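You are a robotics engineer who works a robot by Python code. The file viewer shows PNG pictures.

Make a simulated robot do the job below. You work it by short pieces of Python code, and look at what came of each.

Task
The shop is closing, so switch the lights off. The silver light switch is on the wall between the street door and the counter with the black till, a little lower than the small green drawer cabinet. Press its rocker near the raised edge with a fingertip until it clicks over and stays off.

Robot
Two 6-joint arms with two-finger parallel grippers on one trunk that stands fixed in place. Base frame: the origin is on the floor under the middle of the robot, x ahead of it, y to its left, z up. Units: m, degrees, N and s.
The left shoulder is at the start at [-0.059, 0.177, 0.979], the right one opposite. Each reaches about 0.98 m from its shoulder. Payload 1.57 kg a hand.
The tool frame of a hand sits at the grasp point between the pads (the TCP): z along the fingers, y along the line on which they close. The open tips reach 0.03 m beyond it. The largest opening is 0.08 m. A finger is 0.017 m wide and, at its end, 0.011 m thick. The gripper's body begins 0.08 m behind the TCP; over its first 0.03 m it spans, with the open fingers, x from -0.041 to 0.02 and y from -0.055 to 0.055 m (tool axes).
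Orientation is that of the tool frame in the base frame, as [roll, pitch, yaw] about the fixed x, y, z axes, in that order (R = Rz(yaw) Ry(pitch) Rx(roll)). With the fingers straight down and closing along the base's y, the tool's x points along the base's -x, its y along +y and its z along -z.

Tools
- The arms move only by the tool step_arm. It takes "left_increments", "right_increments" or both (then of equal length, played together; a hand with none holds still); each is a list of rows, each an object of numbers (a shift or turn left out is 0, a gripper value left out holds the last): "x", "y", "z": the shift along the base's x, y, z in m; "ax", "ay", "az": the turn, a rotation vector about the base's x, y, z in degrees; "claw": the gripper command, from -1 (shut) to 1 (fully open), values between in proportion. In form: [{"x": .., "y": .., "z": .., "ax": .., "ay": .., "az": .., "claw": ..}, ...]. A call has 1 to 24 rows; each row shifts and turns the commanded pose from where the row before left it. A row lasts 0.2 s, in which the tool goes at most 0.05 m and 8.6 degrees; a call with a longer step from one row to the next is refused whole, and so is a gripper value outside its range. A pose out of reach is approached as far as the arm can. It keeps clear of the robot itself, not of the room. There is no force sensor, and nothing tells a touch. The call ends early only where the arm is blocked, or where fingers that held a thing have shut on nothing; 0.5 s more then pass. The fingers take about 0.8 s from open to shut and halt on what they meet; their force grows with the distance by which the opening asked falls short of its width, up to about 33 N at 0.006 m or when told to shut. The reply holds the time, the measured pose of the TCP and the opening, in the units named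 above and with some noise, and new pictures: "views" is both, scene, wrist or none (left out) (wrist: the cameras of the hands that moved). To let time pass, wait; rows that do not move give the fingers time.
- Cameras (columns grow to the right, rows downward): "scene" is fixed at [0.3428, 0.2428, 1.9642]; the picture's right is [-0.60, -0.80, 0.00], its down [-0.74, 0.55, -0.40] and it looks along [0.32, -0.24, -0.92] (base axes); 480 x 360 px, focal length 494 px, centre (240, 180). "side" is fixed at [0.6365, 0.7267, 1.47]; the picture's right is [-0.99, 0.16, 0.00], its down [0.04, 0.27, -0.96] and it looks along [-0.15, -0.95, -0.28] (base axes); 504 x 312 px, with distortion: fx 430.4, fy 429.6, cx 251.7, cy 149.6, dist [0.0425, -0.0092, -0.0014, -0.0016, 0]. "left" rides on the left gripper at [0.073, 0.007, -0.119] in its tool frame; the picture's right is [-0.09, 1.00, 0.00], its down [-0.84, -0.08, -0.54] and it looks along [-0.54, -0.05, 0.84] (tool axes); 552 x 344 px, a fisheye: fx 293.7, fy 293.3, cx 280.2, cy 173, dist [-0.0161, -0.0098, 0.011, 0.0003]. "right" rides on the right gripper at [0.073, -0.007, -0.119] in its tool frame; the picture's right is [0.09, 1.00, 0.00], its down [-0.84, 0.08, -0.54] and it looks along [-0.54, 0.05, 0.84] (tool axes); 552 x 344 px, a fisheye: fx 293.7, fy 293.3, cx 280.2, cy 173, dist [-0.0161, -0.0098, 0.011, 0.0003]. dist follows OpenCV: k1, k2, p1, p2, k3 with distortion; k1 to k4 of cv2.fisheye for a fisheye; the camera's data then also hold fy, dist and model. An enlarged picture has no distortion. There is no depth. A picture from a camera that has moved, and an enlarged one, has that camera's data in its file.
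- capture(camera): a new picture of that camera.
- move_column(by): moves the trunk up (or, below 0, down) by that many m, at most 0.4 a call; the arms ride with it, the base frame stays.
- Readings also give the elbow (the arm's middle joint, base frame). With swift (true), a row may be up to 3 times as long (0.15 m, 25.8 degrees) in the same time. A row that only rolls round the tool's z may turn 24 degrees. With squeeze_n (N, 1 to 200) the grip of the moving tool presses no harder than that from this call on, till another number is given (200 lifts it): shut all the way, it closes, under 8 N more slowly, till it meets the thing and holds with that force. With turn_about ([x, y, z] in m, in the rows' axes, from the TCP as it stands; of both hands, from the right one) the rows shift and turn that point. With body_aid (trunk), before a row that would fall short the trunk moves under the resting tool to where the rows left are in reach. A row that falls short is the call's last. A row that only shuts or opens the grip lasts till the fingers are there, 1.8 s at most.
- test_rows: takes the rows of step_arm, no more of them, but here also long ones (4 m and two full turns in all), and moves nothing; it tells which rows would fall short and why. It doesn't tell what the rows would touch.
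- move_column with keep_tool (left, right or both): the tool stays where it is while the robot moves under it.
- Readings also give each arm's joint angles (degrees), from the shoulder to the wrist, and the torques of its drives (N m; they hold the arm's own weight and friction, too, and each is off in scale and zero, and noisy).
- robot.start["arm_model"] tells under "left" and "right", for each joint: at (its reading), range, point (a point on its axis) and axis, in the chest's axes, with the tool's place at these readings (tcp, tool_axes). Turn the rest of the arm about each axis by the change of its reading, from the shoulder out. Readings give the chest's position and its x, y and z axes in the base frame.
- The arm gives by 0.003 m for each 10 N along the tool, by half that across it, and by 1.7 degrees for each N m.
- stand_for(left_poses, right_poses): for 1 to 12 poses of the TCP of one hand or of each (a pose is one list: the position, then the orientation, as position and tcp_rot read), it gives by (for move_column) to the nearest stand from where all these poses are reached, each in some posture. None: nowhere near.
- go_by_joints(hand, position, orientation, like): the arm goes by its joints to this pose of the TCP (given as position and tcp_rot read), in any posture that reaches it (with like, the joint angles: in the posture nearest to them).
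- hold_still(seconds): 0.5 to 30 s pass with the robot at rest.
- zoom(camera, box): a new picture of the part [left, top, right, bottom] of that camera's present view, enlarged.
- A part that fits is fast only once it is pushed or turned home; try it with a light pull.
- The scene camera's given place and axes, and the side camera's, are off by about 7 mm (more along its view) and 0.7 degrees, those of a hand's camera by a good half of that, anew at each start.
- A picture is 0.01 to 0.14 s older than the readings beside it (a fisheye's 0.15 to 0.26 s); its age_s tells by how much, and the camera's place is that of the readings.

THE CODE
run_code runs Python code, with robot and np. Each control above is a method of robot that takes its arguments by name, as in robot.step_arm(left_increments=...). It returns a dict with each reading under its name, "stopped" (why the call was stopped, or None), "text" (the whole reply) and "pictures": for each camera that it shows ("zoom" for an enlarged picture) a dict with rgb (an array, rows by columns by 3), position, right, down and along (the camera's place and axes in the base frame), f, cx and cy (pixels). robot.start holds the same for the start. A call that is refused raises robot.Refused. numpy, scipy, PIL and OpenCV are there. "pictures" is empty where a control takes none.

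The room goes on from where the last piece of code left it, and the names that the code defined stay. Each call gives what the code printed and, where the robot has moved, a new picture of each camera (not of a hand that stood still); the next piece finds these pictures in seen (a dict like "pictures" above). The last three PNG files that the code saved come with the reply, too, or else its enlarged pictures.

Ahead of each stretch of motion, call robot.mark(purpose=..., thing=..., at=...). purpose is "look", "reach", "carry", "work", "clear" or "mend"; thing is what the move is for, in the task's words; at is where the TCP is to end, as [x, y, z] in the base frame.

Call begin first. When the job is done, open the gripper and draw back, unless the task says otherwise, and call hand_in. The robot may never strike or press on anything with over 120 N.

Request:
begin()

```text
The code runs in /workdir/runs/start0.
time_s: 0.0
left_position: [0.388, 0.2231, 1.2772]
left_tcp_rot: [-180.0, 0.0, 180.0]
left_grip_width: 0.0797
left_joint angles: [7.1, 10.2, 0.0, 40.4, 1.1, 81.3, -7.2]
left_joint torques: [-0.29, -14.59, -0.45, -9.06, -0.05, 0.02, -0.02]
left_elbow: [0.0527, 0.1852, 1.3028]
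right_position: [0.4006, -0.1029, 1.2766]
right_tcp_rot: [-180.0, 0.0, 180.0]
right_grip_width: 0.08
right_joint angles: [-11.0, 14.5, 0.0, 38.4, -1.7, 81.4, 11.1]
right_joint torques: [0.05, -14.82, 0.17, -7.9, -0.04, -0.04, -0.02]
right_elbow: [0.0774, -0.1594, 1.2957]
trunk travel left (down, up): [-0.263, 0.065]
chest position: [-0.089, 0.0007, 0.9836]
chest axes: [[0.9884, 0.0004, -0.1517], [-0.0004, 1.0, 0.0], [0.1517, 0.0001, 0.9884]]
at 0 s; pictures: scene, right, left, side
```

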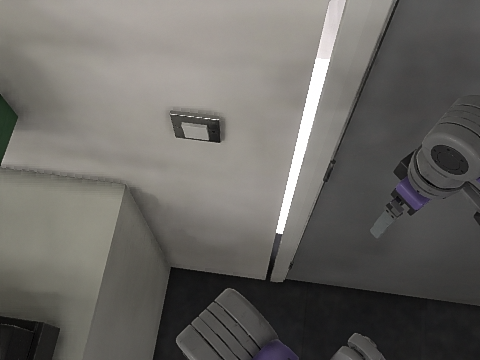

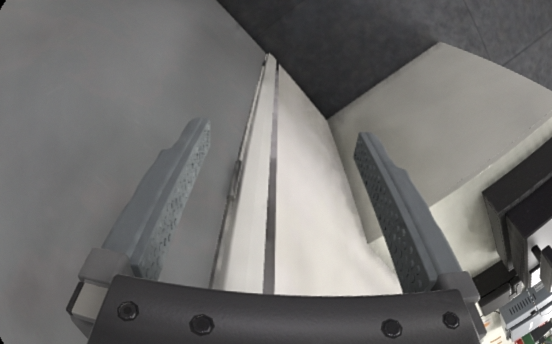

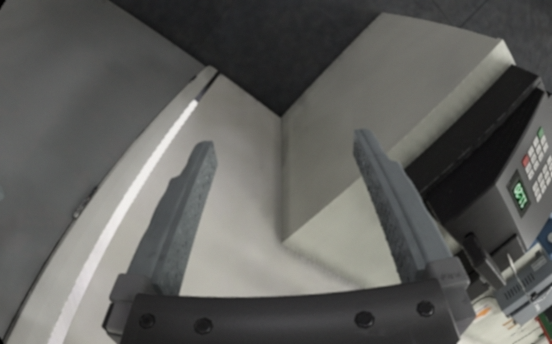

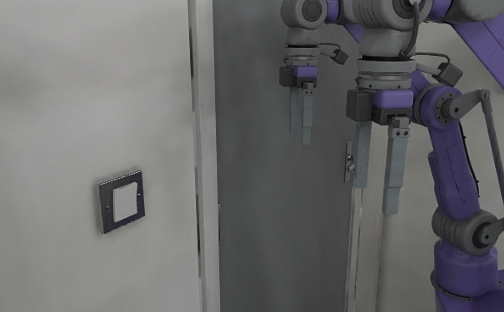

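```python
import numpy as np, cv2
from PIL import Image
print(robot.start.keys())
print(robot.start["arm_model"])
z1=robot.zoom(camera="scene", box=[156,97,236,157])
z2=robot.zoom(camera="side", box=[70,160,175,245])
for n,z in (("z1",z1),("z2",z2)):
    p=z["pictures"]["zoom"]
    print(n,{k:(v if k!="rgb" else v.shape) for k,v in p.items()})
    Image.fromarray(p["rgb"]).save(n+".png")
for k,p in robot.start["pictures"].items():
    print(k,{k:(v if k!="rgb" else v.shape) for k,v in p.items()})
```

```text
dict_keys(['stopped', 'text', 'time_s', 'left_position', 'left_tcp_rot', 'left_grip_width', 'left_joint angles', 'left_joint torques', 'left_elbow', 'right_position', 'right_tcp_rot', 'right_grip_width', 'right_joint angles', 'right_joint torques', 'right_elbow', 'trunk travel left (down, up)', 'chest position', 'chest axes', 'pictures', 'arm_model'])
{'left': {'at': [7.1, 10.21, 0.0, 40.4, 1.09, 81.34, -7.16], 'range': [[-129.0, 129.0], [-52.0, 84.0], [0.0, 0.0], [28.0, 167.0], [-164.0, 164.0], [-115.0, 115.0], [-172.0, 172.0]], 'point': [[0.03, 0.1766, -0.1619], [0.03, 0.1766, 0.0], [0.0481, 0.1788, 0.1013], [0.0903, 0.1841, 0.3378], [0.2941, 0.2094, 0.579], [0.3933, 0.2218, 0.579], [0.4032, 0.2218, 0.5148]], 'axis': [[0.0, 0.0, 1.0], [0.0, 0.0, 0.0], [0.0, 0.0, 0.0], [0.0, 0.0, 0.0], [-0.9923, -0.1235, 0.0], [-0.1235, 0.9922, -0.019], [-0.1517, 0.0, 0.9884]], 'slides': [False, False, False, False, False, False, False], 'tcp': [0.4267, 0.2218, 0.3616], 'tool_axes': [[-0.9884, -0.0004, -0.1517], [-0.0004, 1.0, -0.0001], [0.1517, 0.0, -0.9884]]}, 'right': {'at': [-10.99, 14.49, 0.0, 38.36, -1.68, 81.41, 11.09], 'range': [[-129.0, 129.0], [-52.0, 84.0], [0.0, 0.0], [28.0, 167.0], [-164.0, 164.0], [-115.0, 115.0], [-172.0, 172.0]], 'point': [[0.03, -0.1766, -0.1619],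 [0.03, -0.1766, 0.0], [0.0553, -0.1717, 0.0997], [0.1143, -0.1602, 0.3323], [0.3073, -0.1227, 0.5807], [0.4055, -0.1037, 0.5807], [0.4154, -0.1037, 0.5165]], 'axis': [[0.0, 0.0, -1.0], [0.0, 0.0, 0.0], [0.0, 0.0, 0.0], [0.0, 0.0, 0.0], [0.9817, 0.1906, 0.0], [-0.1905, 0.9813, -0.0293], [0.1522, 0.0, -0.9884]], 'slides': [False, False, False, False, False, False, False], 'tcp': [0.4389, -0.1037, 0.3633], 'tool_axes': [[-0.9884, -0.0004, -0.1522], [-0.0004, 1.0, -0.0001], [0.1522, 0.0, -0.9884]]}}
z1 {'position': array([0.3428, 0.2428, 1.9642]), 'right': array([-0.5976, -0.8018,  0.    ]), 'down': array([-0.7351,  0.5479, -0.3992]), 'along': array([ 0.3201, -0.2386, -0.9168]), 'f': 2967.3, 'cx': 504.0, 'cy': 498.0, 'age_s': 0.075, 'rgb': (360, 480, 3)}
z2 {'position': array([0.6365, 0.7267, 1.47  ]), 'right': array([-0.9871,  0.1603,  0.    ]), 'down': array([ 0.0443,  0.2729, -0.961 ]), 'along': array([-0.154 , -0.9486, -0.2764]), 'f': 1583.9, 'cx': 723.7, 'cy': -38.3, 'age_s': 0.076, 'rgb': (313, 504, 3)}
scene {'position': array([0.3428, 0.2428, 1.9642]), 'right': array([-0.5976, -0.8018,  0.    ]), 'down': array([-0.7351,  0.5479, -0.3992]), 'along': array([ 0.3201, -0.2386, -0.9168]), 'f': 494.5, 'cx': 240.0, 'cy': 180.0, 'age_s': 0.075, 'rgb': (360, 480, 3)}
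right {'position': array([ 0.327 , -0.1107,  1.3961]), 'right': array([-0.0928,  0.9957,  0.0014]), 'down': array([0.8372, 0.0773, 0.5414]), 'along': array([ 0.539 ,  0.0514, -0.8407]), 'f': 293.7, 'cx': 280.2, 'cy': 173.0, 'fy': 293.3, 'dist': array([-0.0161, -0.0098,  0.011 ,  0.0003]), 'model': 'fisheye', 'age_s': 0.186, 'rgb': (344, 552, 3)}
left {'position': array([0.3144, 0.2288, 1.395 ]), 'right': array([9.340e-02, 9.956e-01, 2.000e-04]), 'down': array([ 0.8368, -0.0786,  0.5419]), 'along': array([ 0.5396, -0.0504, -0.8405]), 'f': 293.7, 'cx': 280.2, 'cy': 173.0, 'fy': 293.3, 'dist': array([-0.0161, -0.0098,  0.011 ,  0.0003]), 'model': 'fisheye', 'age_s': 0.236, 'rgb': (344, 552, 3)}
side {'position': array([0.6365, 0.7267, 1.47  ]), 'right': array([-0.9871,  0.1603,  0.    ]), 'down': array([ 0.0443,  0.2729, -0.961 ]), 'along': array([-0.154 , -0.9486, -0.2764]), 'f': 430.4, 'cx': 251.7, 'cy': 149.6, 'fy': 429.6, 'dist': array([ 0.0425, -0.0092, -0.0014, -0.0016,  0.    ]), 'model': 'radial', 'age_s': 0.076, 'rgb': (312, 504, 3)}
at 0 s; pictures: z1.png, z2.png
```

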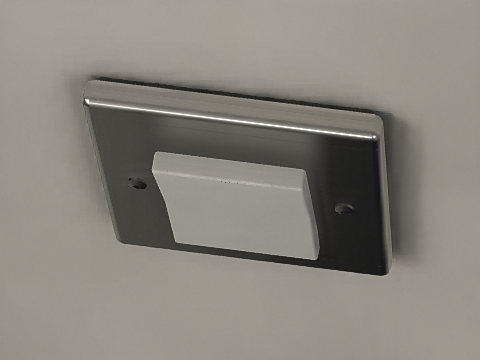

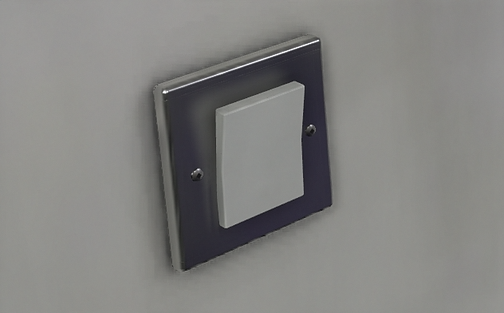

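```python
z3=robot.zoom(camera="side", box=[80,174,164,226+4])
p3=z3["pictures"]["zoom"]; p1=z1["pictures"]["zoom"]; p2=z2["pictures"]["zoom"]
def up(p,n,s=3,box=None,gain=1.0):
    im=p["rgb"]
    if box: im=im[box[1]:box[3],box[0]:box[2]]
    im=np.clip(im.astype(float)*gain,0,255).astype(np.uint8)
    Image.fromarray(im).resize((im.shape[1]*s,im.shape[0]*s),Image.BICUBIC).save(n)
up(p1,"a.png",3,(60,60,420,300),1.6)
up(p2,"b.png",4,(130,20,360,290),1.6)
up(p3,"c.png",2,None,1.6)
print({k:(v if k!="rgb" else v.shape) for k,v in p3.items()})
```

```text
{'position': array([0.6365, 0.7267, 1.47  ]), 'right': array([-0.9871,  0.1603,  0.    ]), 'down': array([ 0.0443,  0.2729, -0.961 ]), 'along': array([-0.154 , -0.9486, -0.2764]), 'f': 2405.2, 'cx': 971.9, 'cy': -136.2, 'age_s': 0.076, 'rgb': (313, 504, 3)}
at 0 s; pictures: a.png, b.png, c.png
```

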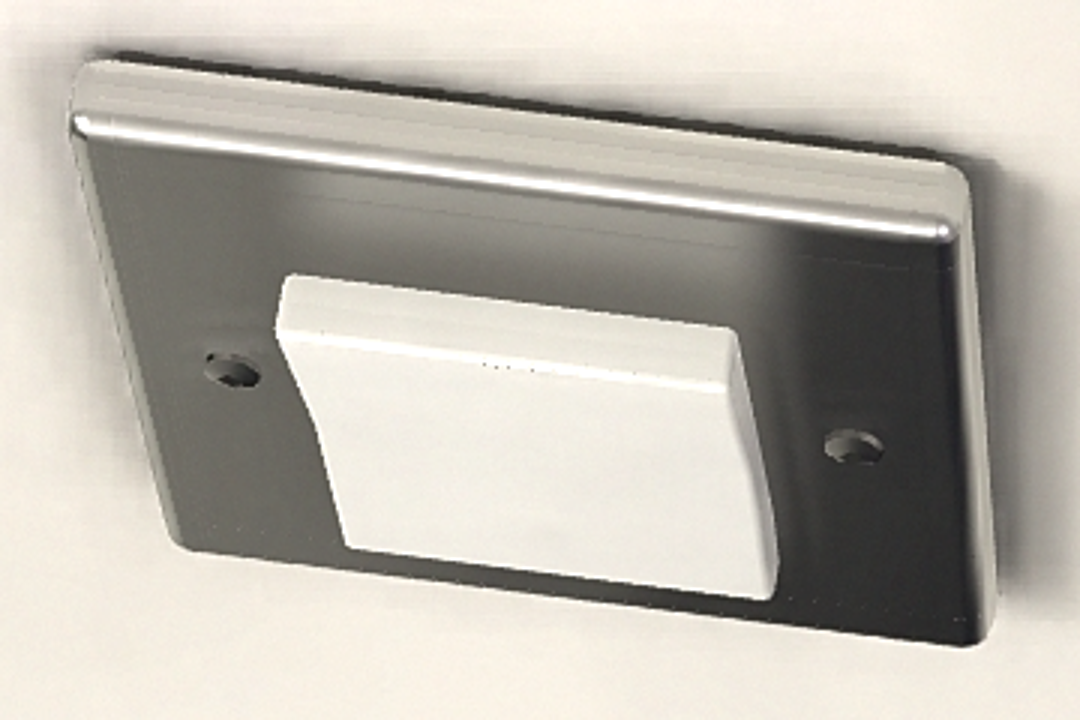

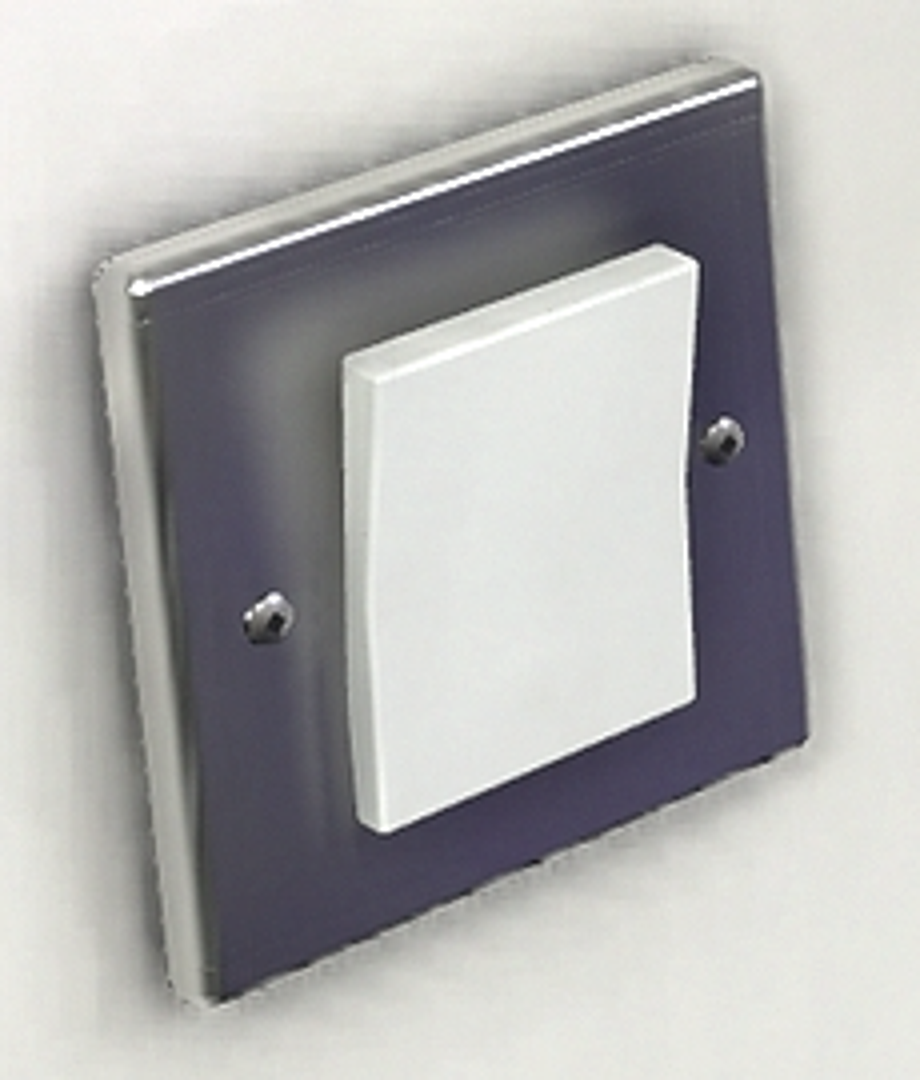

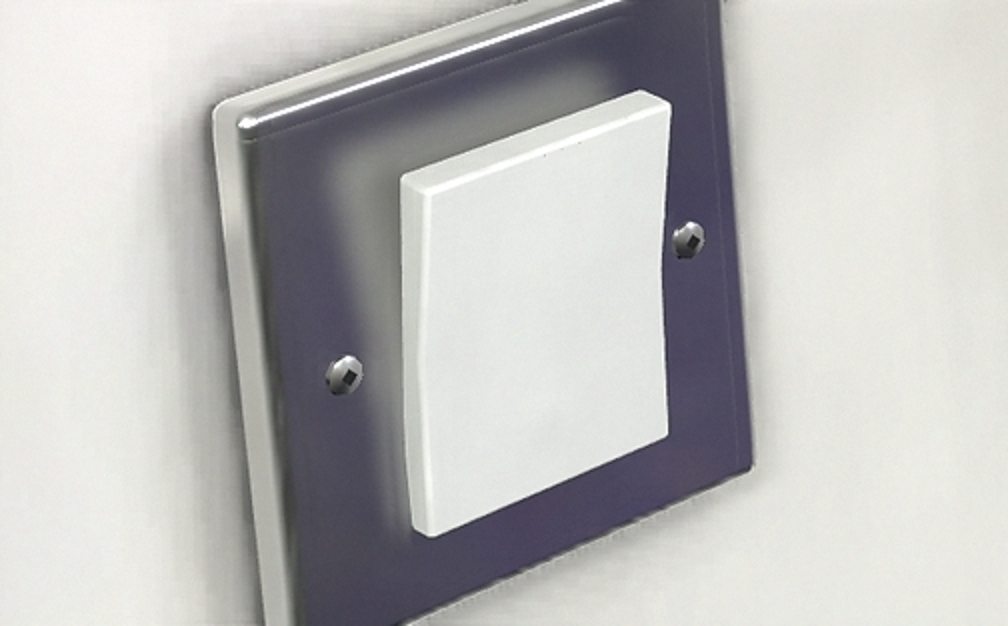

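```python
def ray(p,u,v):
    d=p["right"]*(u-p["cx"])/p["f"]+p["down"]*(v-p["cy"])/p.get("fy",p["f"])+p["along"]
    return np.array(p["position"]),d/np.linalg.norm(d)
def tri(rays):
    A=np.zeros((3,3));b=np.zeros(3)
    for o,d in rays:
        M=np.eye(3)-np.outer(d,d);A+=M;b+=M@o
    x=np.linalg.solve(A,b)
    return x,[np.linalg.norm(np.cross(x-o,d)) for o,d in rays]
A=lambda u,v:(60+(u+.5)/3-.5,60+(v+.5)/3-.5)
B=lambda u,v:(130+(u+.5)/4-.5,20+(v+.5)/4-.5)
pts={"screwL":((233,373),(274,621)),"screwR":((853,451),(726,443)),
"rTL":((280,332),(377,381)),"rTR":((724,388),(695,263)),"rBL":((347,546),(384,831)),"rBR":((765,598),(694,697)),
"rML":((317,430),(366,590)),"rMR":((745,483),(686,480)),
"rTLb":((288,276),(345,358)),"rTRb":((734,329),(659,243)),
"pTL":((80,124),(139,290)),"pTR":((945,232),(757,81)),"pBL":((185,547),(217,1000)),"pBR":((975,645),(806,738))}
P={}
for k,(a,b) in pts.items():
    x,e=tri([ray(p1,*A(*a)),ray(p2,*B(*b))]);P[k]=x
    print(k,x.round(4),np.round(e,4))
for a,b in (("screwL","screwR"),("rTL","rTR"),("rBL","rBR"),("pTL","pTR"),("pBL","pBR"),("pTL","pBL"),("pTR","pBR")):
    d=P[a]-P[b];print(a,b,d.round(4),np.linalg.norm(d).round(4),np.degrees(np.arctan2(d[1],d[0])).round(1))
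```

```text
screwL [0.7588 0.0687 1.1933] [0.0001 0.0001]
screwR [0.7151 0.0245 1.1932] [0.0002 0.0002]
rTL [0.7457 0.0686 1.22  ] [0.0003 0.0003]
rTR [0.7152 0.038  1.2202] [0.0004 0.0004]
rBL [0.7501 0.0644 1.1658] [0.0003 0.0003]
rBR [0.7198 0.0338 1.1659] [0.0002 0.0002]
rML [0.7487 0.0658 1.1946] [0.001 0.001]
rMR [0.7186 0.0351 1.1932] [0.0003 0.0003]
rTLb [0.7494 0.0649 1.2214] [0.0003 0.0003]
rTRb [0.7194 0.0338 1.2213] [0.0005 0.0005]
pTL [0.768  0.0744 1.234 ] [0.0001 0.0001]
pTR [0.7095 0.0154 1.2339] [0.0003 0.0003]
pBL [0.7672 0.0748 1.152 ] [0.0004 0.0004]
pBR [0.7093 0.0159 1.1518] [0.0004 0.0004]
screwL screwR [0.0437 0.0442 0.0001] 0.0621 45.3
rTL rTR [ 0.0304  0.0305 -0.0003] 0.0431 45.1
rBL rBR [ 0.0303  0.0306 -0.0001] 0.0431 45.3
pTL pTR [0.0585 0.0591 0.0001] 0.0831 45.3
pBL pBR [0.0579 0.0589 0.0002] 0.0826 45.5
pTL pBL [ 0.0008 -0.0003  0.082 ] 0.082 -24.1
pTR pBR [ 0.0002 -0.0005  0.0821] 0.0821 -66.3
at 0 s; pictures: none, as the robot has not moved
```

```python
from scipy.spatial.transform import Rotation as Rot
a=np.radians(45.3); tw=np.array([np.cos(a),np.sin(a),0]); nw=np.array([np.sin(a),-np.cos(a),0]); ez=np.array([0,0,1.])
W=lambda x:np.array([x@nw,x@tw,x[2]])
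for k in P: print(k,W(P[k]).round(4))
ps=robot.start["pictures"]["scene"]
def onplane(r,n,c):
    o,d=r;return o+d*(c-o@n)/(d@n)
print("counter top corner",W(onplane(ray(ps,125,184),nw,0.50)), "floor corner",W(onplane(ray(ps,171,267),ez,0)))
print("till corner at z=1.0",W(onplane(ray(ps,58,328),ez,1.0)))
def Rt(t):
    t=np.radians(t); z=nw*np.cos(t)-ez*np.sin(t); y=tw; return np.column_stack([np.cross(y,z),y,z])
R0=Rot.from_euler("xyz",robot.start["left_tcp_rot"],degrees=True).as_matrix()
x0=np.array(robot.start["left_position"])
print("start W",W(x0))
R1=Rt(20)
top=(P["rTL"]+P["rTR"])/2; mid=(P["rML"]+P["rMR"])/2
tgt=top+(mid-top)*0.3
pre=tgt-nw*0.045-R1[:,2]*0.03+R1[:,0]*0.005
rv=Rot.from_matrix(R1@R0.T).as_rotvec(degrees=True)
print(tgt,pre,rv,np.linalg.norm(rv))
def mkrows(dx,rv,n,claw=None):
    s=np.linspace(0,1,n+1); s=s*s*(3-2*s); ds=np.diff(s); rows=[]
    for i,d in enumerate(ds):
        r=dict(zip(("x","y","z","ax","ay","az"),[float(v) for v in list(dx*d)+list(rv*d)]))
        if claw is not None: r["claw"]=float(claw[i])
        rows.append(r)
    return rows
n=16
rows=mkrows(pre-x0,rv,n,np.clip(np.linspace(0.8,-2,n),-1,1))
print(robot.test_rows(left_increments=rows)["text"])
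z4=robot.zoom(camera="side", box=[330,160,430,222]); p4=z4["pictures"]["zoom"]; up(p4,"a.png",2,None,1.5)
z5=robot.zoom(camera="scene", box=[350,190,430,250]); p5=z5["pictures"]["zoom"]; up(p5,"b.png",2,None,1.8)
z6=robot.zoom(camera="side", box=[260,100,344,152]); p6=z6["pictures"]["zoom"]; up(p6,"c.png",2,None,1.8)
```

```text
screwL [0.491  0.5825 1.1933]
screwR [0.491  0.5204 1.1932]
rTL [0.4818 0.5732 1.22  ]
rTR [0.4816 0.5301 1.2202]
rBL [0.4879 0.5734 1.1658]
rBR [0.4878 0.5303 1.1659]
rML [0.4859 0.5734 1.1946]
rMR [0.4861 0.5304 1.1932]
rTLb [0.4871 0.5732 1.2214]
rTRb [0.4876 0.5301 1.2213]
pTL [0.4935 0.5931 1.234 ]
pTR [0.4935 0.51   1.2339]
pBL [0.4927 0.5928 1.152 ]
pBR [0.493  0.5102 1.1518]
counter top corner [0.5        0.75577737 0.85924551] floor corner [0.50311878 0.75456199 0.        ]
till corner at z=1.0 [0.14023703 0.76897911 1.        ]
start W [0.11886284 0.43149651 1.2772    ]
[0.73140163 0.05244114 1.21223303] [0.67816213 0.10512602 1.21779517] [-27.23151281 -66.23259686 -38.89063074] 81.49106291515267
every row is in reach
at 0 s; pictures: scene, side, a.png, b.png, c.png
```

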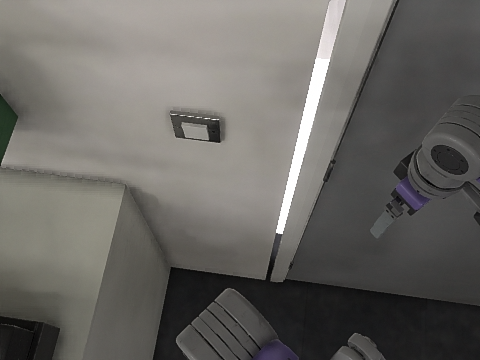

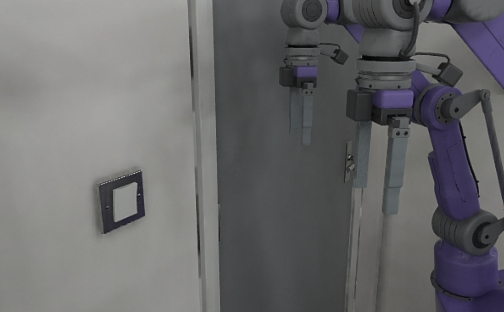

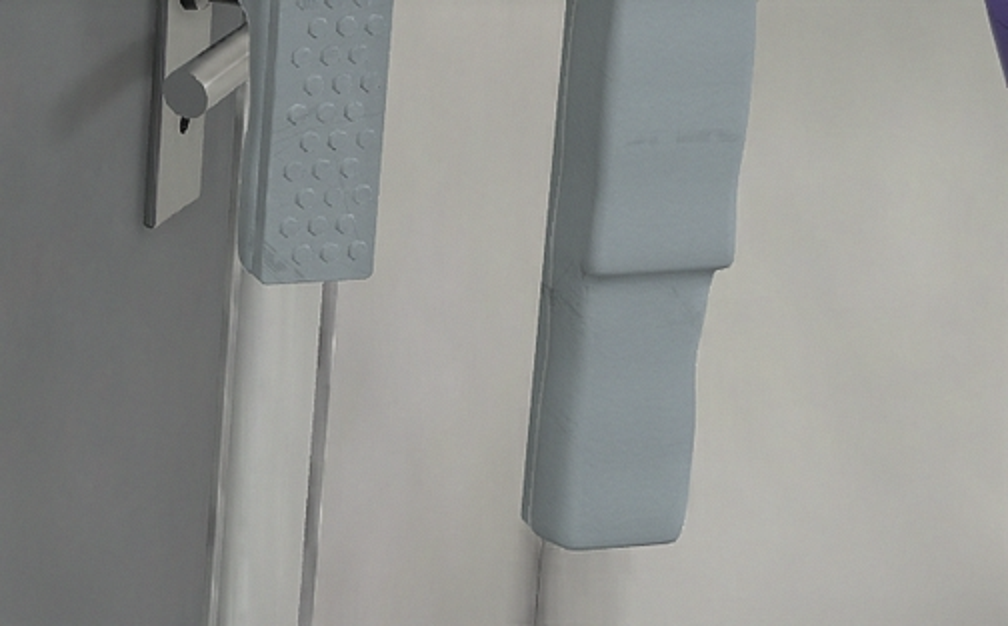

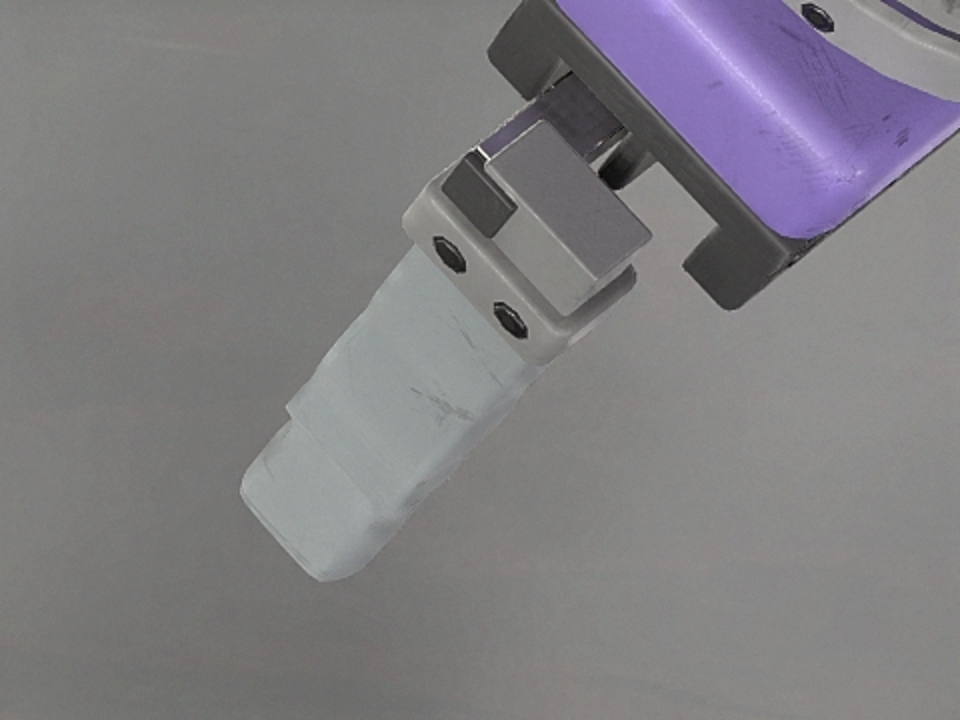

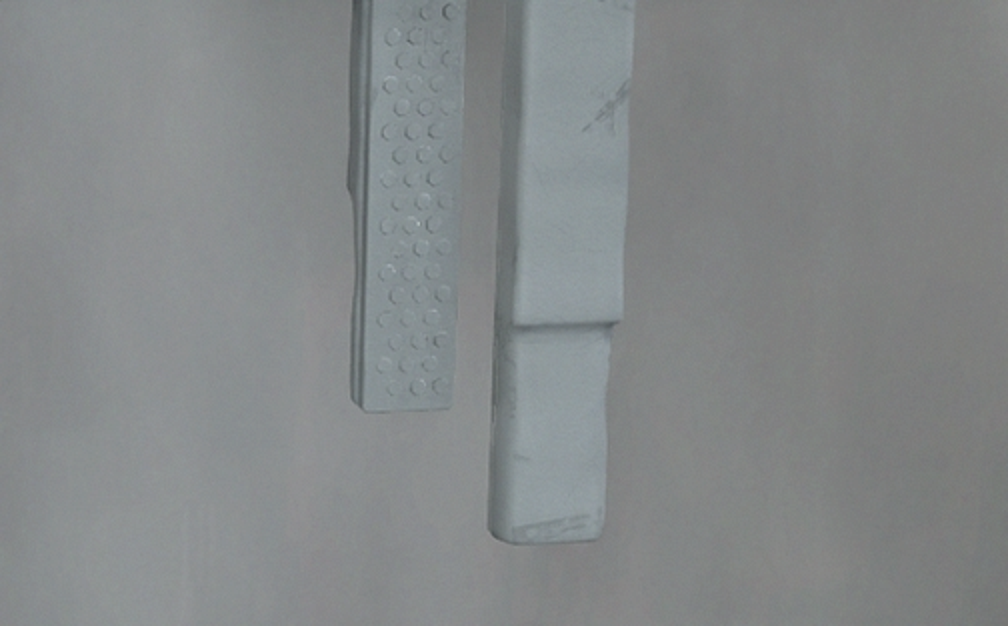

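```python
def proj(p,x):
    d=x-p["position"]; z=d@p["along"]; return np.array([p["cx"]+p["f"]*(d@p["right"])/z,p["cy"]+p.get("fy",p["f"])*(d@p["down"])/z])
xr=np.array(robot.start["right_position"])
def resid(p,uv,x):
    o,d=ray(p,*uv); return (o+d*((x-o)@d))-x
print("side L far inner tip",resid(p4,(318/2,281/2),x0+[0,-0.04,-0.03]).round(4))
print("side R far inner tip",resid(p6,(407/2,411/2),xr+[0,-0.04,-0.03]).round(4))
print("side R near outer tip",resid(p6,(555/2,541/2),xr+[0,0.049,-0.03]).round(4))
print("scene R near outer tip",resid(p5,(280/2,542/2),xr+[0,0.050,-0.027]).round(4))
```

```text
side L far inner tip [ 0.0015 -0.0006 -0.0001]
side R far inner tip [ 0.0029 -0.0008 -0.0001]
side R near outer tip [ 0.0015 -0.0005  0.0001]
scene R near outer tip [-0.0005  0.0026 -0.0011]
at 0 s; pictures: none, as the robot has not moved
```

```python
tip_off=np.array([-0.007,0,0.03])   # leading (upper) edge of the fingertip in tool axes
pre=tgt-nw*0.04-R1@tip_off
robot.mark(purpose="reach",thing="light switch rocker",at=[float(v) for v in pre])
rows=mkrows(pre-x0,rv,16,np.clip(np.linspace(0.8,-2,16),-1,1))
r=robot.step_arm(left_increments=rows,views="both")
print(pre);print(r["text"])
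z7=robot.zoom(camera="side", box=[80,160,220,247]); p7=z7["pictures"]["zoom"]; up(p7,"a.png",2,None,1.5)
z8=robot.zoom(camera="scene", box=[136,100,256,190]); p8=z8["pictures"]["zoom"]; up(p8,"b.png",2,None,1.6)
```

```text
[0.68122991 0.1020902  1.21591578]
time_s: 3.6
left_position: [0.6818, 0.1011, 1.2155]
left_tcp_rot: [179.9, 70.0, 135.4]
left_grip_width: 0.0
left_joint angles: [7.4, 23.7, 0.0, 74.7, 72.4, 51.4, -85.1]
left_joint torques: [-0.38, -21.32, -0.39, -12.08, 0.4, -0.11, 0.01]
left_elbow: [0.1252, 0.1959, 1.2683]
right_position: [0.4006, -0.103, 1.2766]
right_tcp_rot: [-180.0, 0.0, 180.0]
right_grip_width: 0.08
right_joint angles: [-11.0, 14.5, 0.0, 38.3, -1.7, 81.4, 11.1]
right_joint torques: [-0.12, -14.88, 0.19, -8.03, 0.05, 0.03, -0.06]
right_elbow: [0.0774, -0.1594, 1.2957]
left joints allow a turn about the tool's z of: [80.0, -250.0]
trunk travel left (down, up): [-0.263, 0.065]
chest position: [-0.089, 0.0006, 0.9836]
chest axes: [[0.9884, 0.0, -0.1517], [0.0, 1.0, 0.0001], [0.1517, -0.0001, 0.9884]]
at 4 s; pictures: scene, left, side, a.png, b.png
```

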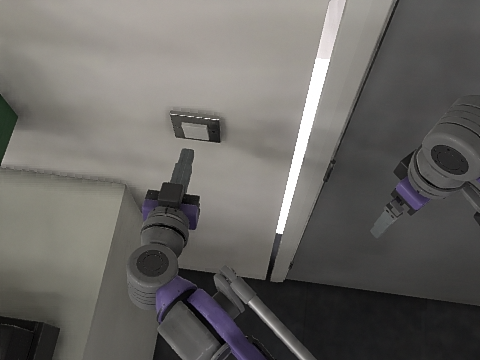

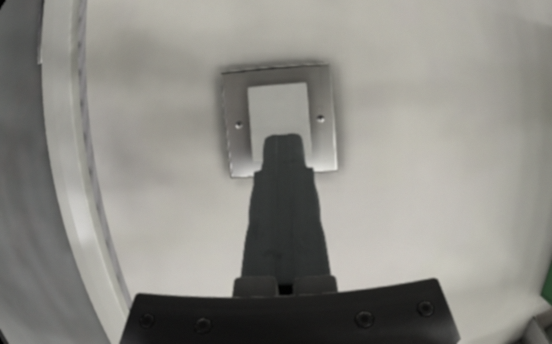

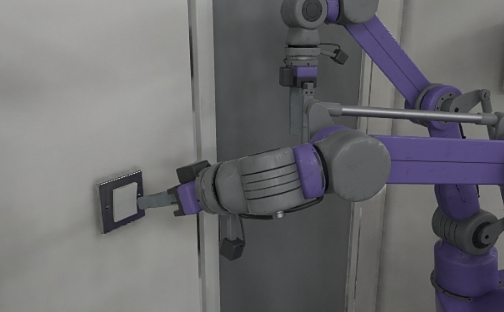

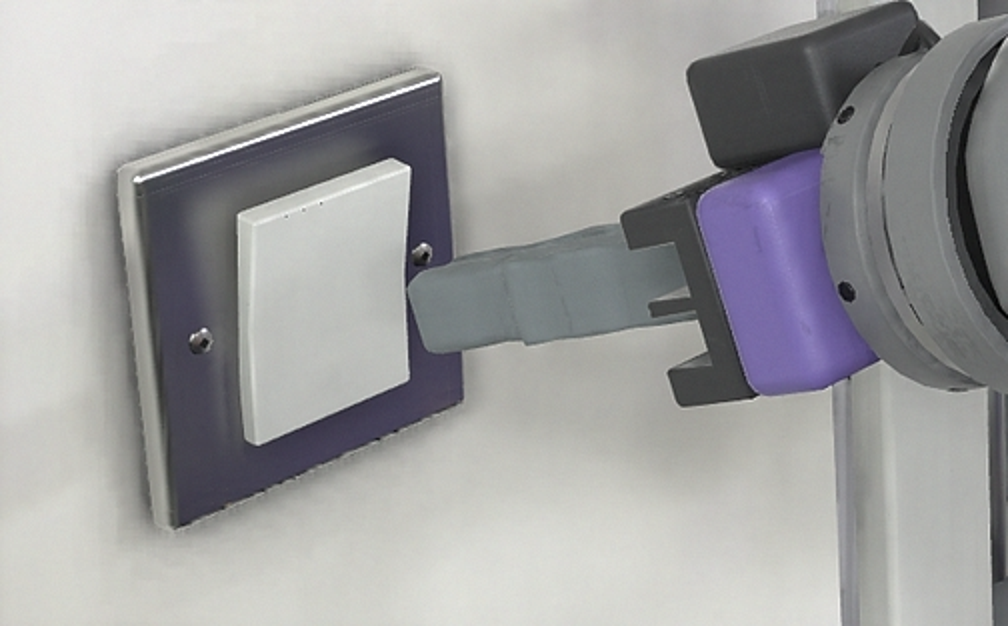

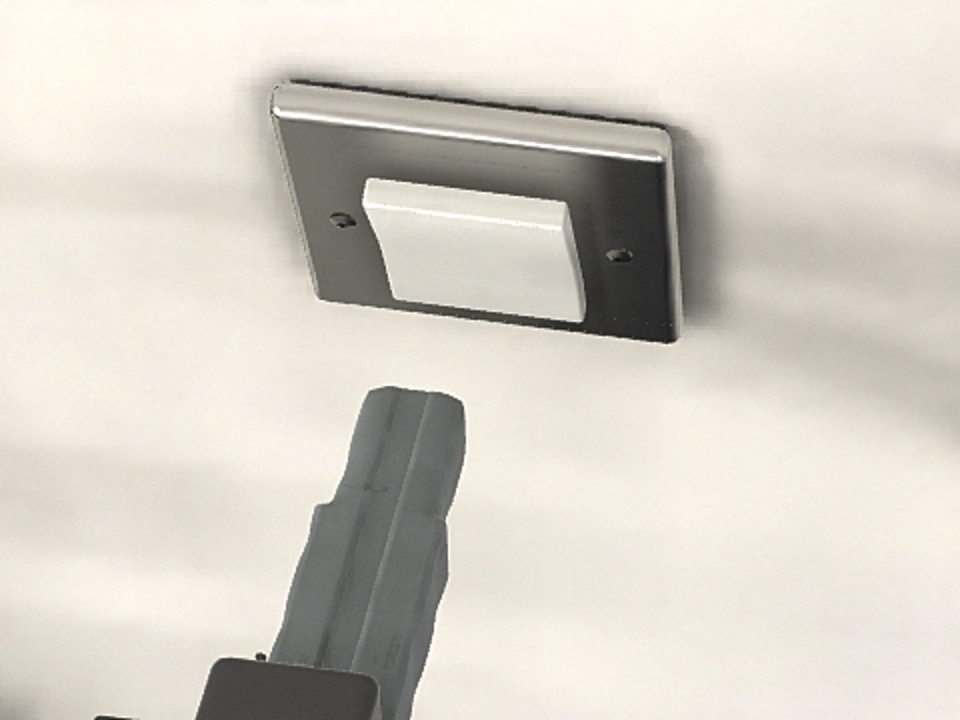

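```python
x1=np.array(r["left_position"]); Rm=Rot.from_euler("xyz",r["left_tcp_rot"],degrees=True).as_matrix()
edge=x1+Rm@np.array([-0.0085,0,0.03])
print("edge by kinematics",W(edge), proj(p7,edge)*2, proj(p8,edge)*2)
x,e=tri([ray(p7,415/2,276/2),ray(p8,428/2,392/2)]); print("edge by cameras",W(x),e)
z9=robot.zoom(camera="left", box=[170,52,390,189]); p9=z9["pictures"]["zoom"]; up(p9,"a.png",2,None,1.2)
print({k:(v if k!="rgb" else v.shape) for k,v in p9.items()})
for k in P: print(k,(proj(p9,P[k])*2).round(0))
```

```text
edge by kinematics [0.44460764 0.55154297 1.2132268 ] [448.15809886 260.07805712] [434.31291687 380.52293231]
edge by cameras [0.44686263 0.55534085 1.20891959] [np.float64(0.0032926368490469775), np.float64(0.0032926368490468786)]
{'position': array([0.5889, 0.2022, 1.1862]), 'right': array([0.72  , 0.6886, 0.0857]), 'down': array([-0.2134,  0.1022,  0.9716]), 'along': array([ 0.6603, -0.7178,  0.2205]), 'f': 654.5, 'cx': 276.4, 'cy': 409.1, 'age_s': 0.241, 'rgb': (552, 552, 3)}
screwL [746. 550.]
screwR [362. 582.]
rTL [703. 728.]
rTR [432. 751.]
rBL [679. 373.]
rBR [401. 400.]
rML [692. 564.]
rMR [419. 578.]
rTLb [701. 732.]
rTRb [437. 751.]
pTL [820. 789.]
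pTR [332. 827.]
pBL [798. 271.]
pBR [269. 320.]
at 4 s; pictures: a.png
```

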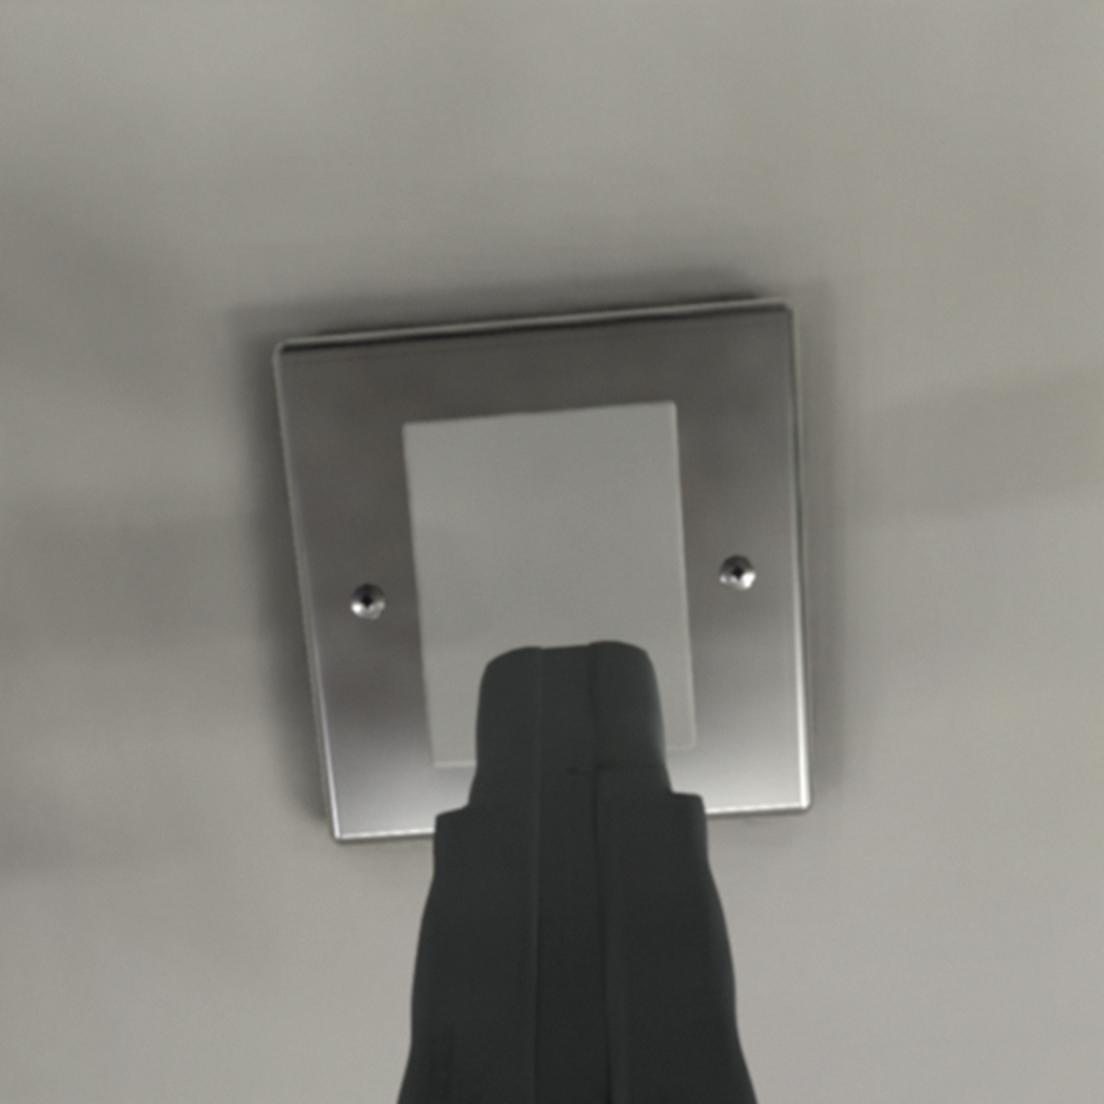

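```python
x,e=tri([ray(p7,440/2,265/2),ray(p8,415/2,389/2)]); print("edge by cameras",W(x),e)
x,e=tri([ray(p7,201/2,340/2),ray(p8,343/2,220/2)]); print("screwL",W(x),e)
x,e=tri([ray(p7,256/2,223/2),ray(p8,364/2,206/2)]); print("rTL",W(x),e)
low=x1+Rm@np.array([0.0085,0,0.03]); print("lower edge in hand cam",proj(p9,low)*2)
za=robot.zoom(camera="side", box=[100,174,184,226]); pa=za["pictures"]["zoom"]
im=cv2.resize(np.clip(pa["rgb"]*1.8,0,255).astype(np.uint8),None,fx=3,fy=3,interpolation=cv2.INTER_CUBIC)
for sx in (-1,1):
    for sy in (-1,0,1):
        q=(proj(pa,x1+Rm@np.array([0.0085*sx,0.011*sy,0.03]))+.5)*3-.5
        cv2.circle(im,tuple(int(v) for v in q),3,(255,0,0),-1)
Image.fromarray(im).save("a.png")
```

```text
edge by cameras [0.44217697 0.5554164  1.2138253 ] [np.float64(0.000423840525994231), np.float64(0.0004238405259944041)]
screwL [0.49134432 0.5826655  1.1935171 ] [np.float64(0.00025533105219911853), np.float64(0.0002553310521993758)]
rTL [0.48092772 0.57305492 1.2203613 ] [np.float64(0.0003984119808336768), np.float64(0.00039841198083344484)]
lower edge in hand cam [544.72538229 614.26437906]
at 4 s; pictures: a.png
```

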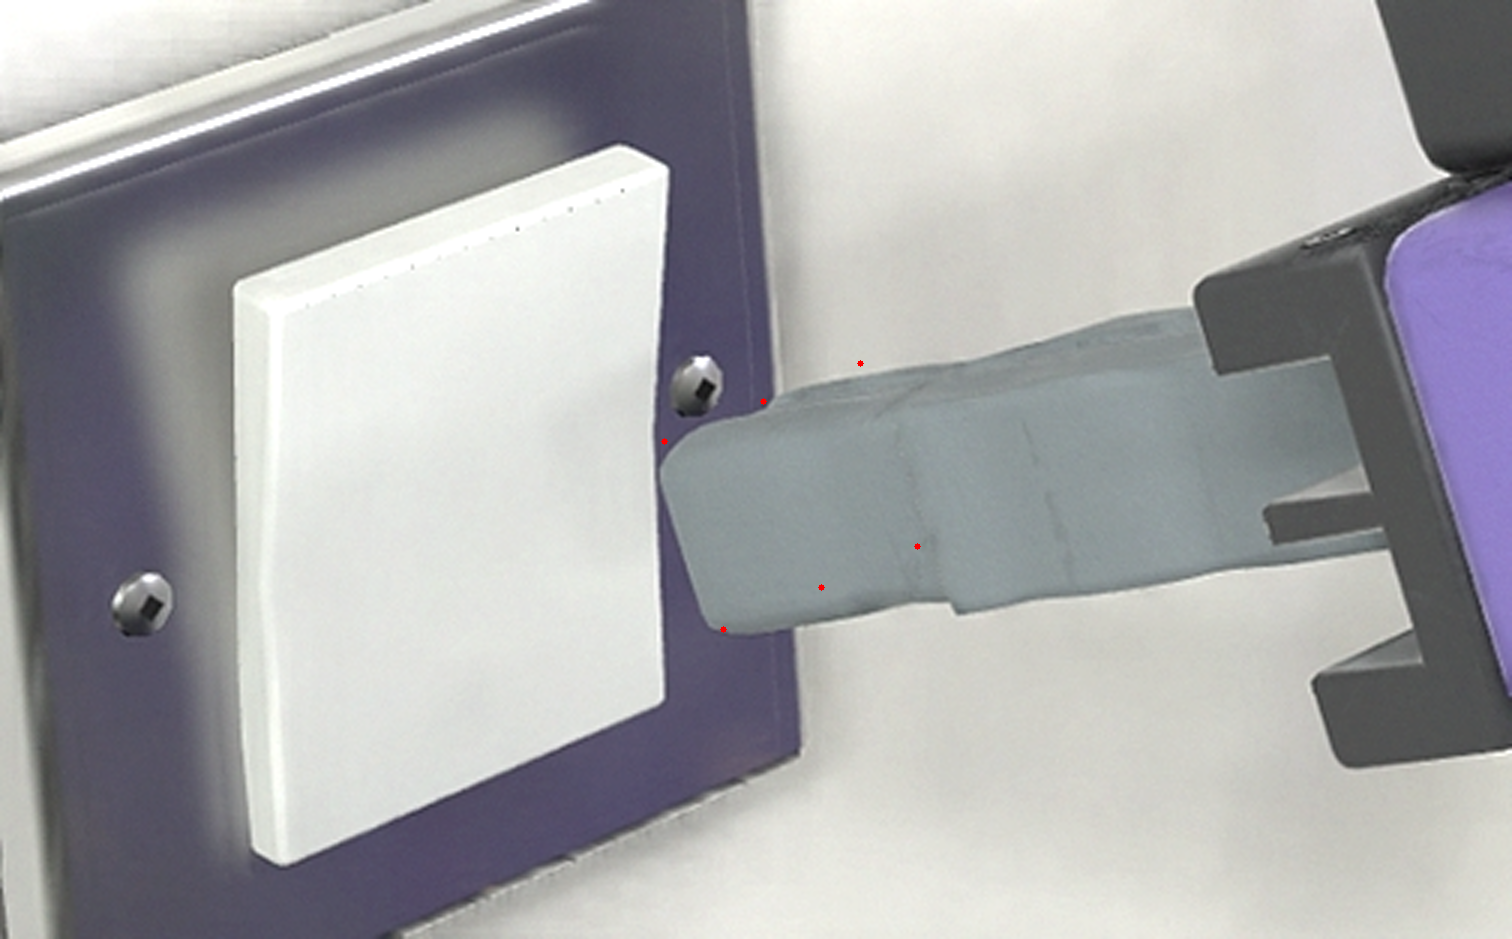

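```python
steps=np.array([0.008,0.013,0.011,0.006,0.0035,0.003,0.002]); tot=steps.sum()
dvec=nw*tot-tw*0.003
robot.mark(purpose="work",thing="light switch rocker",at=[float(v) for v in pre+dvec])
rows=[dict(zip("xyz",[float(v) for v in dvec*s/tot])) for s in steps]
r2=robot.step_arm(left_increments=rows,views="both")
print(pre+dvec, W(pre+dvec), W(np.array(r2["left_position"])));print(r2["text"])
zb=robot.zoom(camera="side", box=[90,174,174,226]); pb=zb["pictures"]["zoom"]; up(pb,"a.png",2,None,1.6)
zc=robot.zoom(camera="scene", box=[156,97,236,157]); pc=zc["pictures"]["zoom"]; up(pc,"b.png",2,None,1.6)
```

```text
[0.7121719  0.06724995 1.21591578] [0.45890816 0.54873917 1.21591578] [0.4573299  0.54738846 1.2162    ]
time_s: 5.3
left_position: [0.7101, 0.0674, 1.2162]
left_tcp_rot: [179.8, 69.9, 135.5]
left_grip_width: 0.0
left_joint angles: [3.6, 29.6, 0.0, 70.8, 71.2, 47.8, -83.4]
left_joint torques: [-4.53, -21.88, -0.34, -12.51, 0.82, -0.18, 0.04]
left_elbow: [0.1537, 0.1854, 1.2478]
right_position: [0.3993, -0.1014, 1.2763]
right_tcp_rot: [-180.0, 0.1, 180.0]
right_grip_width: 0.08
right_joint angles: [-11.0, 14.5, 0.0, 38.3, -1.7, 81.4, 11.1]
right_joint torques: [0.04, -14.45, 0.49, -8.24, 0.02, -0.05, -0.01]
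right_elbow: [0.0774, -0.1594, 1.2957]
left joints allow a turn about the tool's z of: [80.0, -250.0]
trunk travel left (down, up): [-0.263, 0.065]
chest position: [-0.0886, 0.001, 0.9835]
chest axes: [[0.9885, -0.0001, -0.1512], [0.0, 1.0, -0.0008], [0.1512, 0.0008, 0.9885]]
at 5 s; pictures: scene, left, side, a.png, b.png
```

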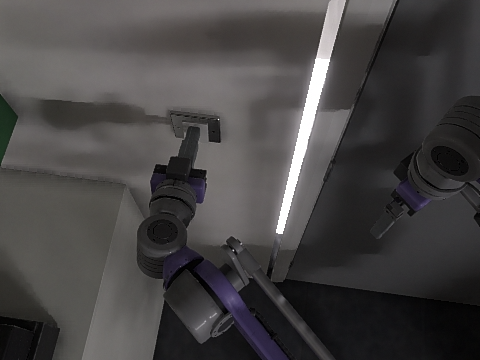

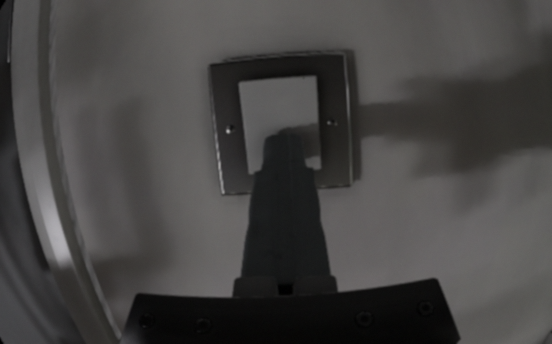

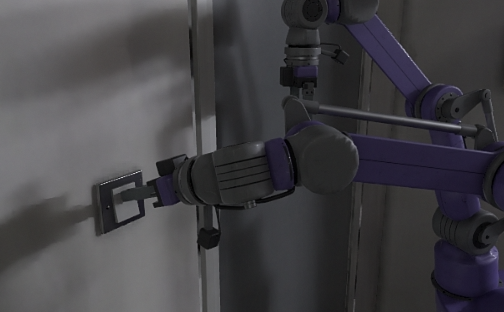

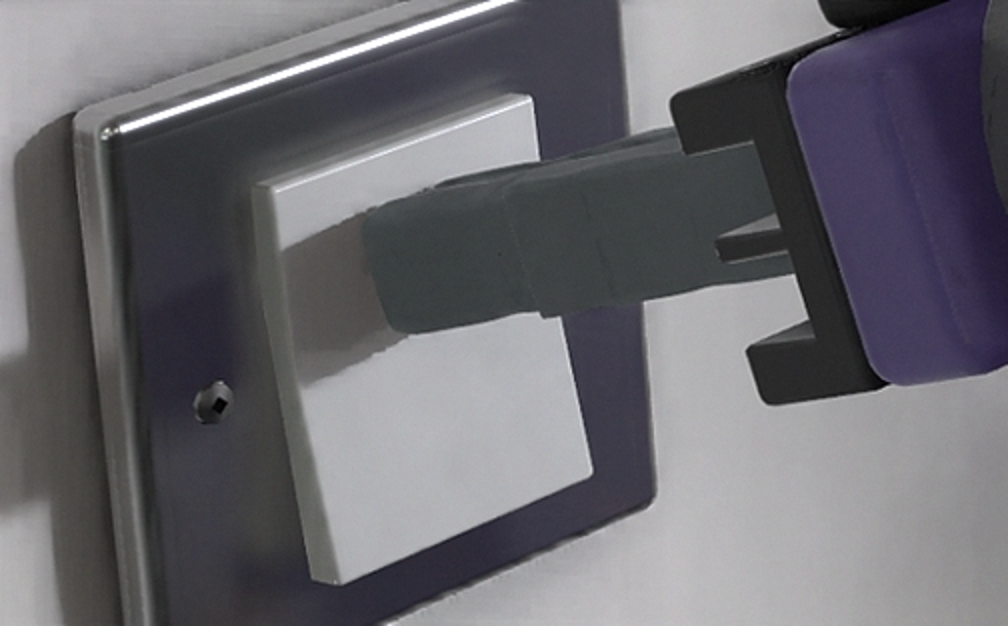

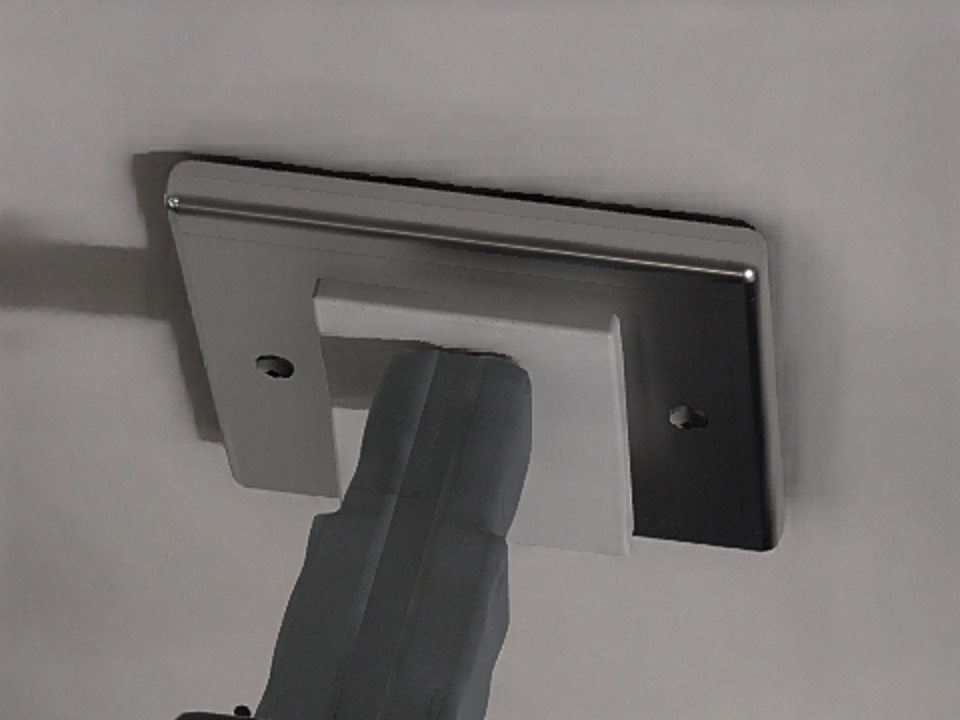

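```python
back=-nw*0.15
robot.mark(purpose="clear",thing="light switch rocker",at=[float(v) for v in pre+dvec+back])
rows=mkrows(back,np.zeros(3),8,[-1,-1,-1,-0.5,0,0.5,1,1])
r3=robot.step_arm(left_increments=rows,views="both")
print(r3["text"])
zb=robot.zoom(camera="side", box=[80,174,164,230]); pb=zb["pictures"]["zoom"]; up(pb,"a.png",2,None,1.6)
```

```text
time_s: 7.2
left_position: [0.6046, 0.1722, 1.2161]
left_tcp_rot: [179.7, 69.9, 135.3]
left_grip_width: 0.0796
left_joint angles: [16.8, 12.0, 0.0, 80.7, 74.1, 60.4, -88.4]
left_joint torques: [-0.54, -17.55, -0.45, -11.73, 0.47, 0.0, 0.04]
left_elbow: [0.0585, 0.1959, 1.2985]
right_position: [0.4014, -0.104, 1.2771]
right_tcp_rot: [-180.0, 0.0, 180.0]
right_grip_width: 0.08
right_joint angles: [-11.0, 14.5, 0.0, 38.3, -1.7, 81.4, 11.1]
right_joint torques: [-0.35, -14.79, 0.63, -8.0, -0.05, -0.09, 0.03]
right_elbow: [0.0774, -0.1594, 1.2957]
left joints allow a turn about the tool's z of: [80.0, -260.0]
trunk travel left (down, up): [-0.263, 0.065]
chest position: [-0.0891, -0.0011, 0.9842]
chest axes: [[0.9884, 0.0, -0.1517], [0.0, 1.0, 0.0], [0.1517, 0.0, 0.9884]]
at 7 s; pictures: scene, left, side, a.png
```

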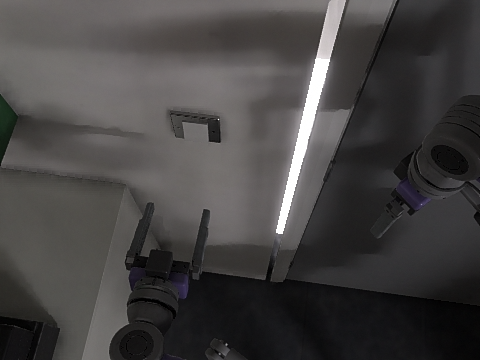

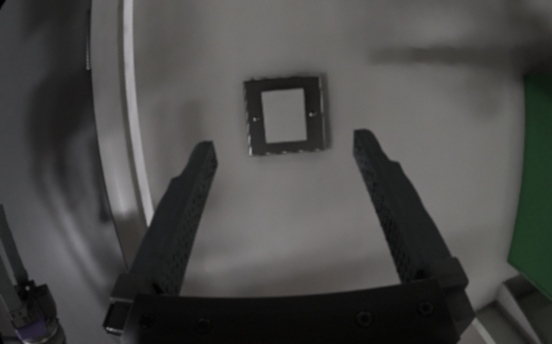

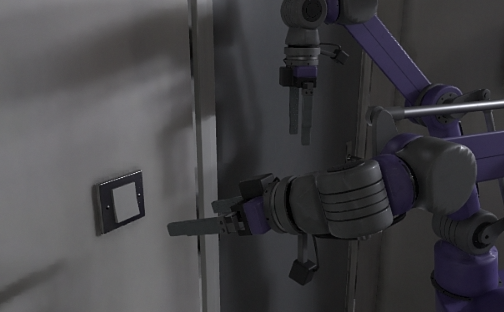

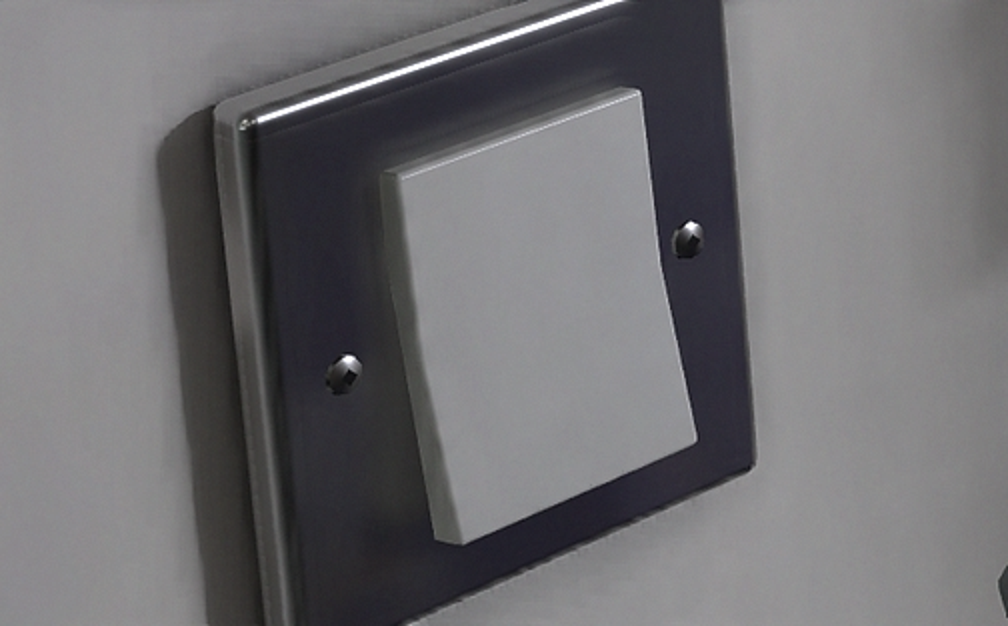

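Request:
hand_in()

```text
Handed in.
```

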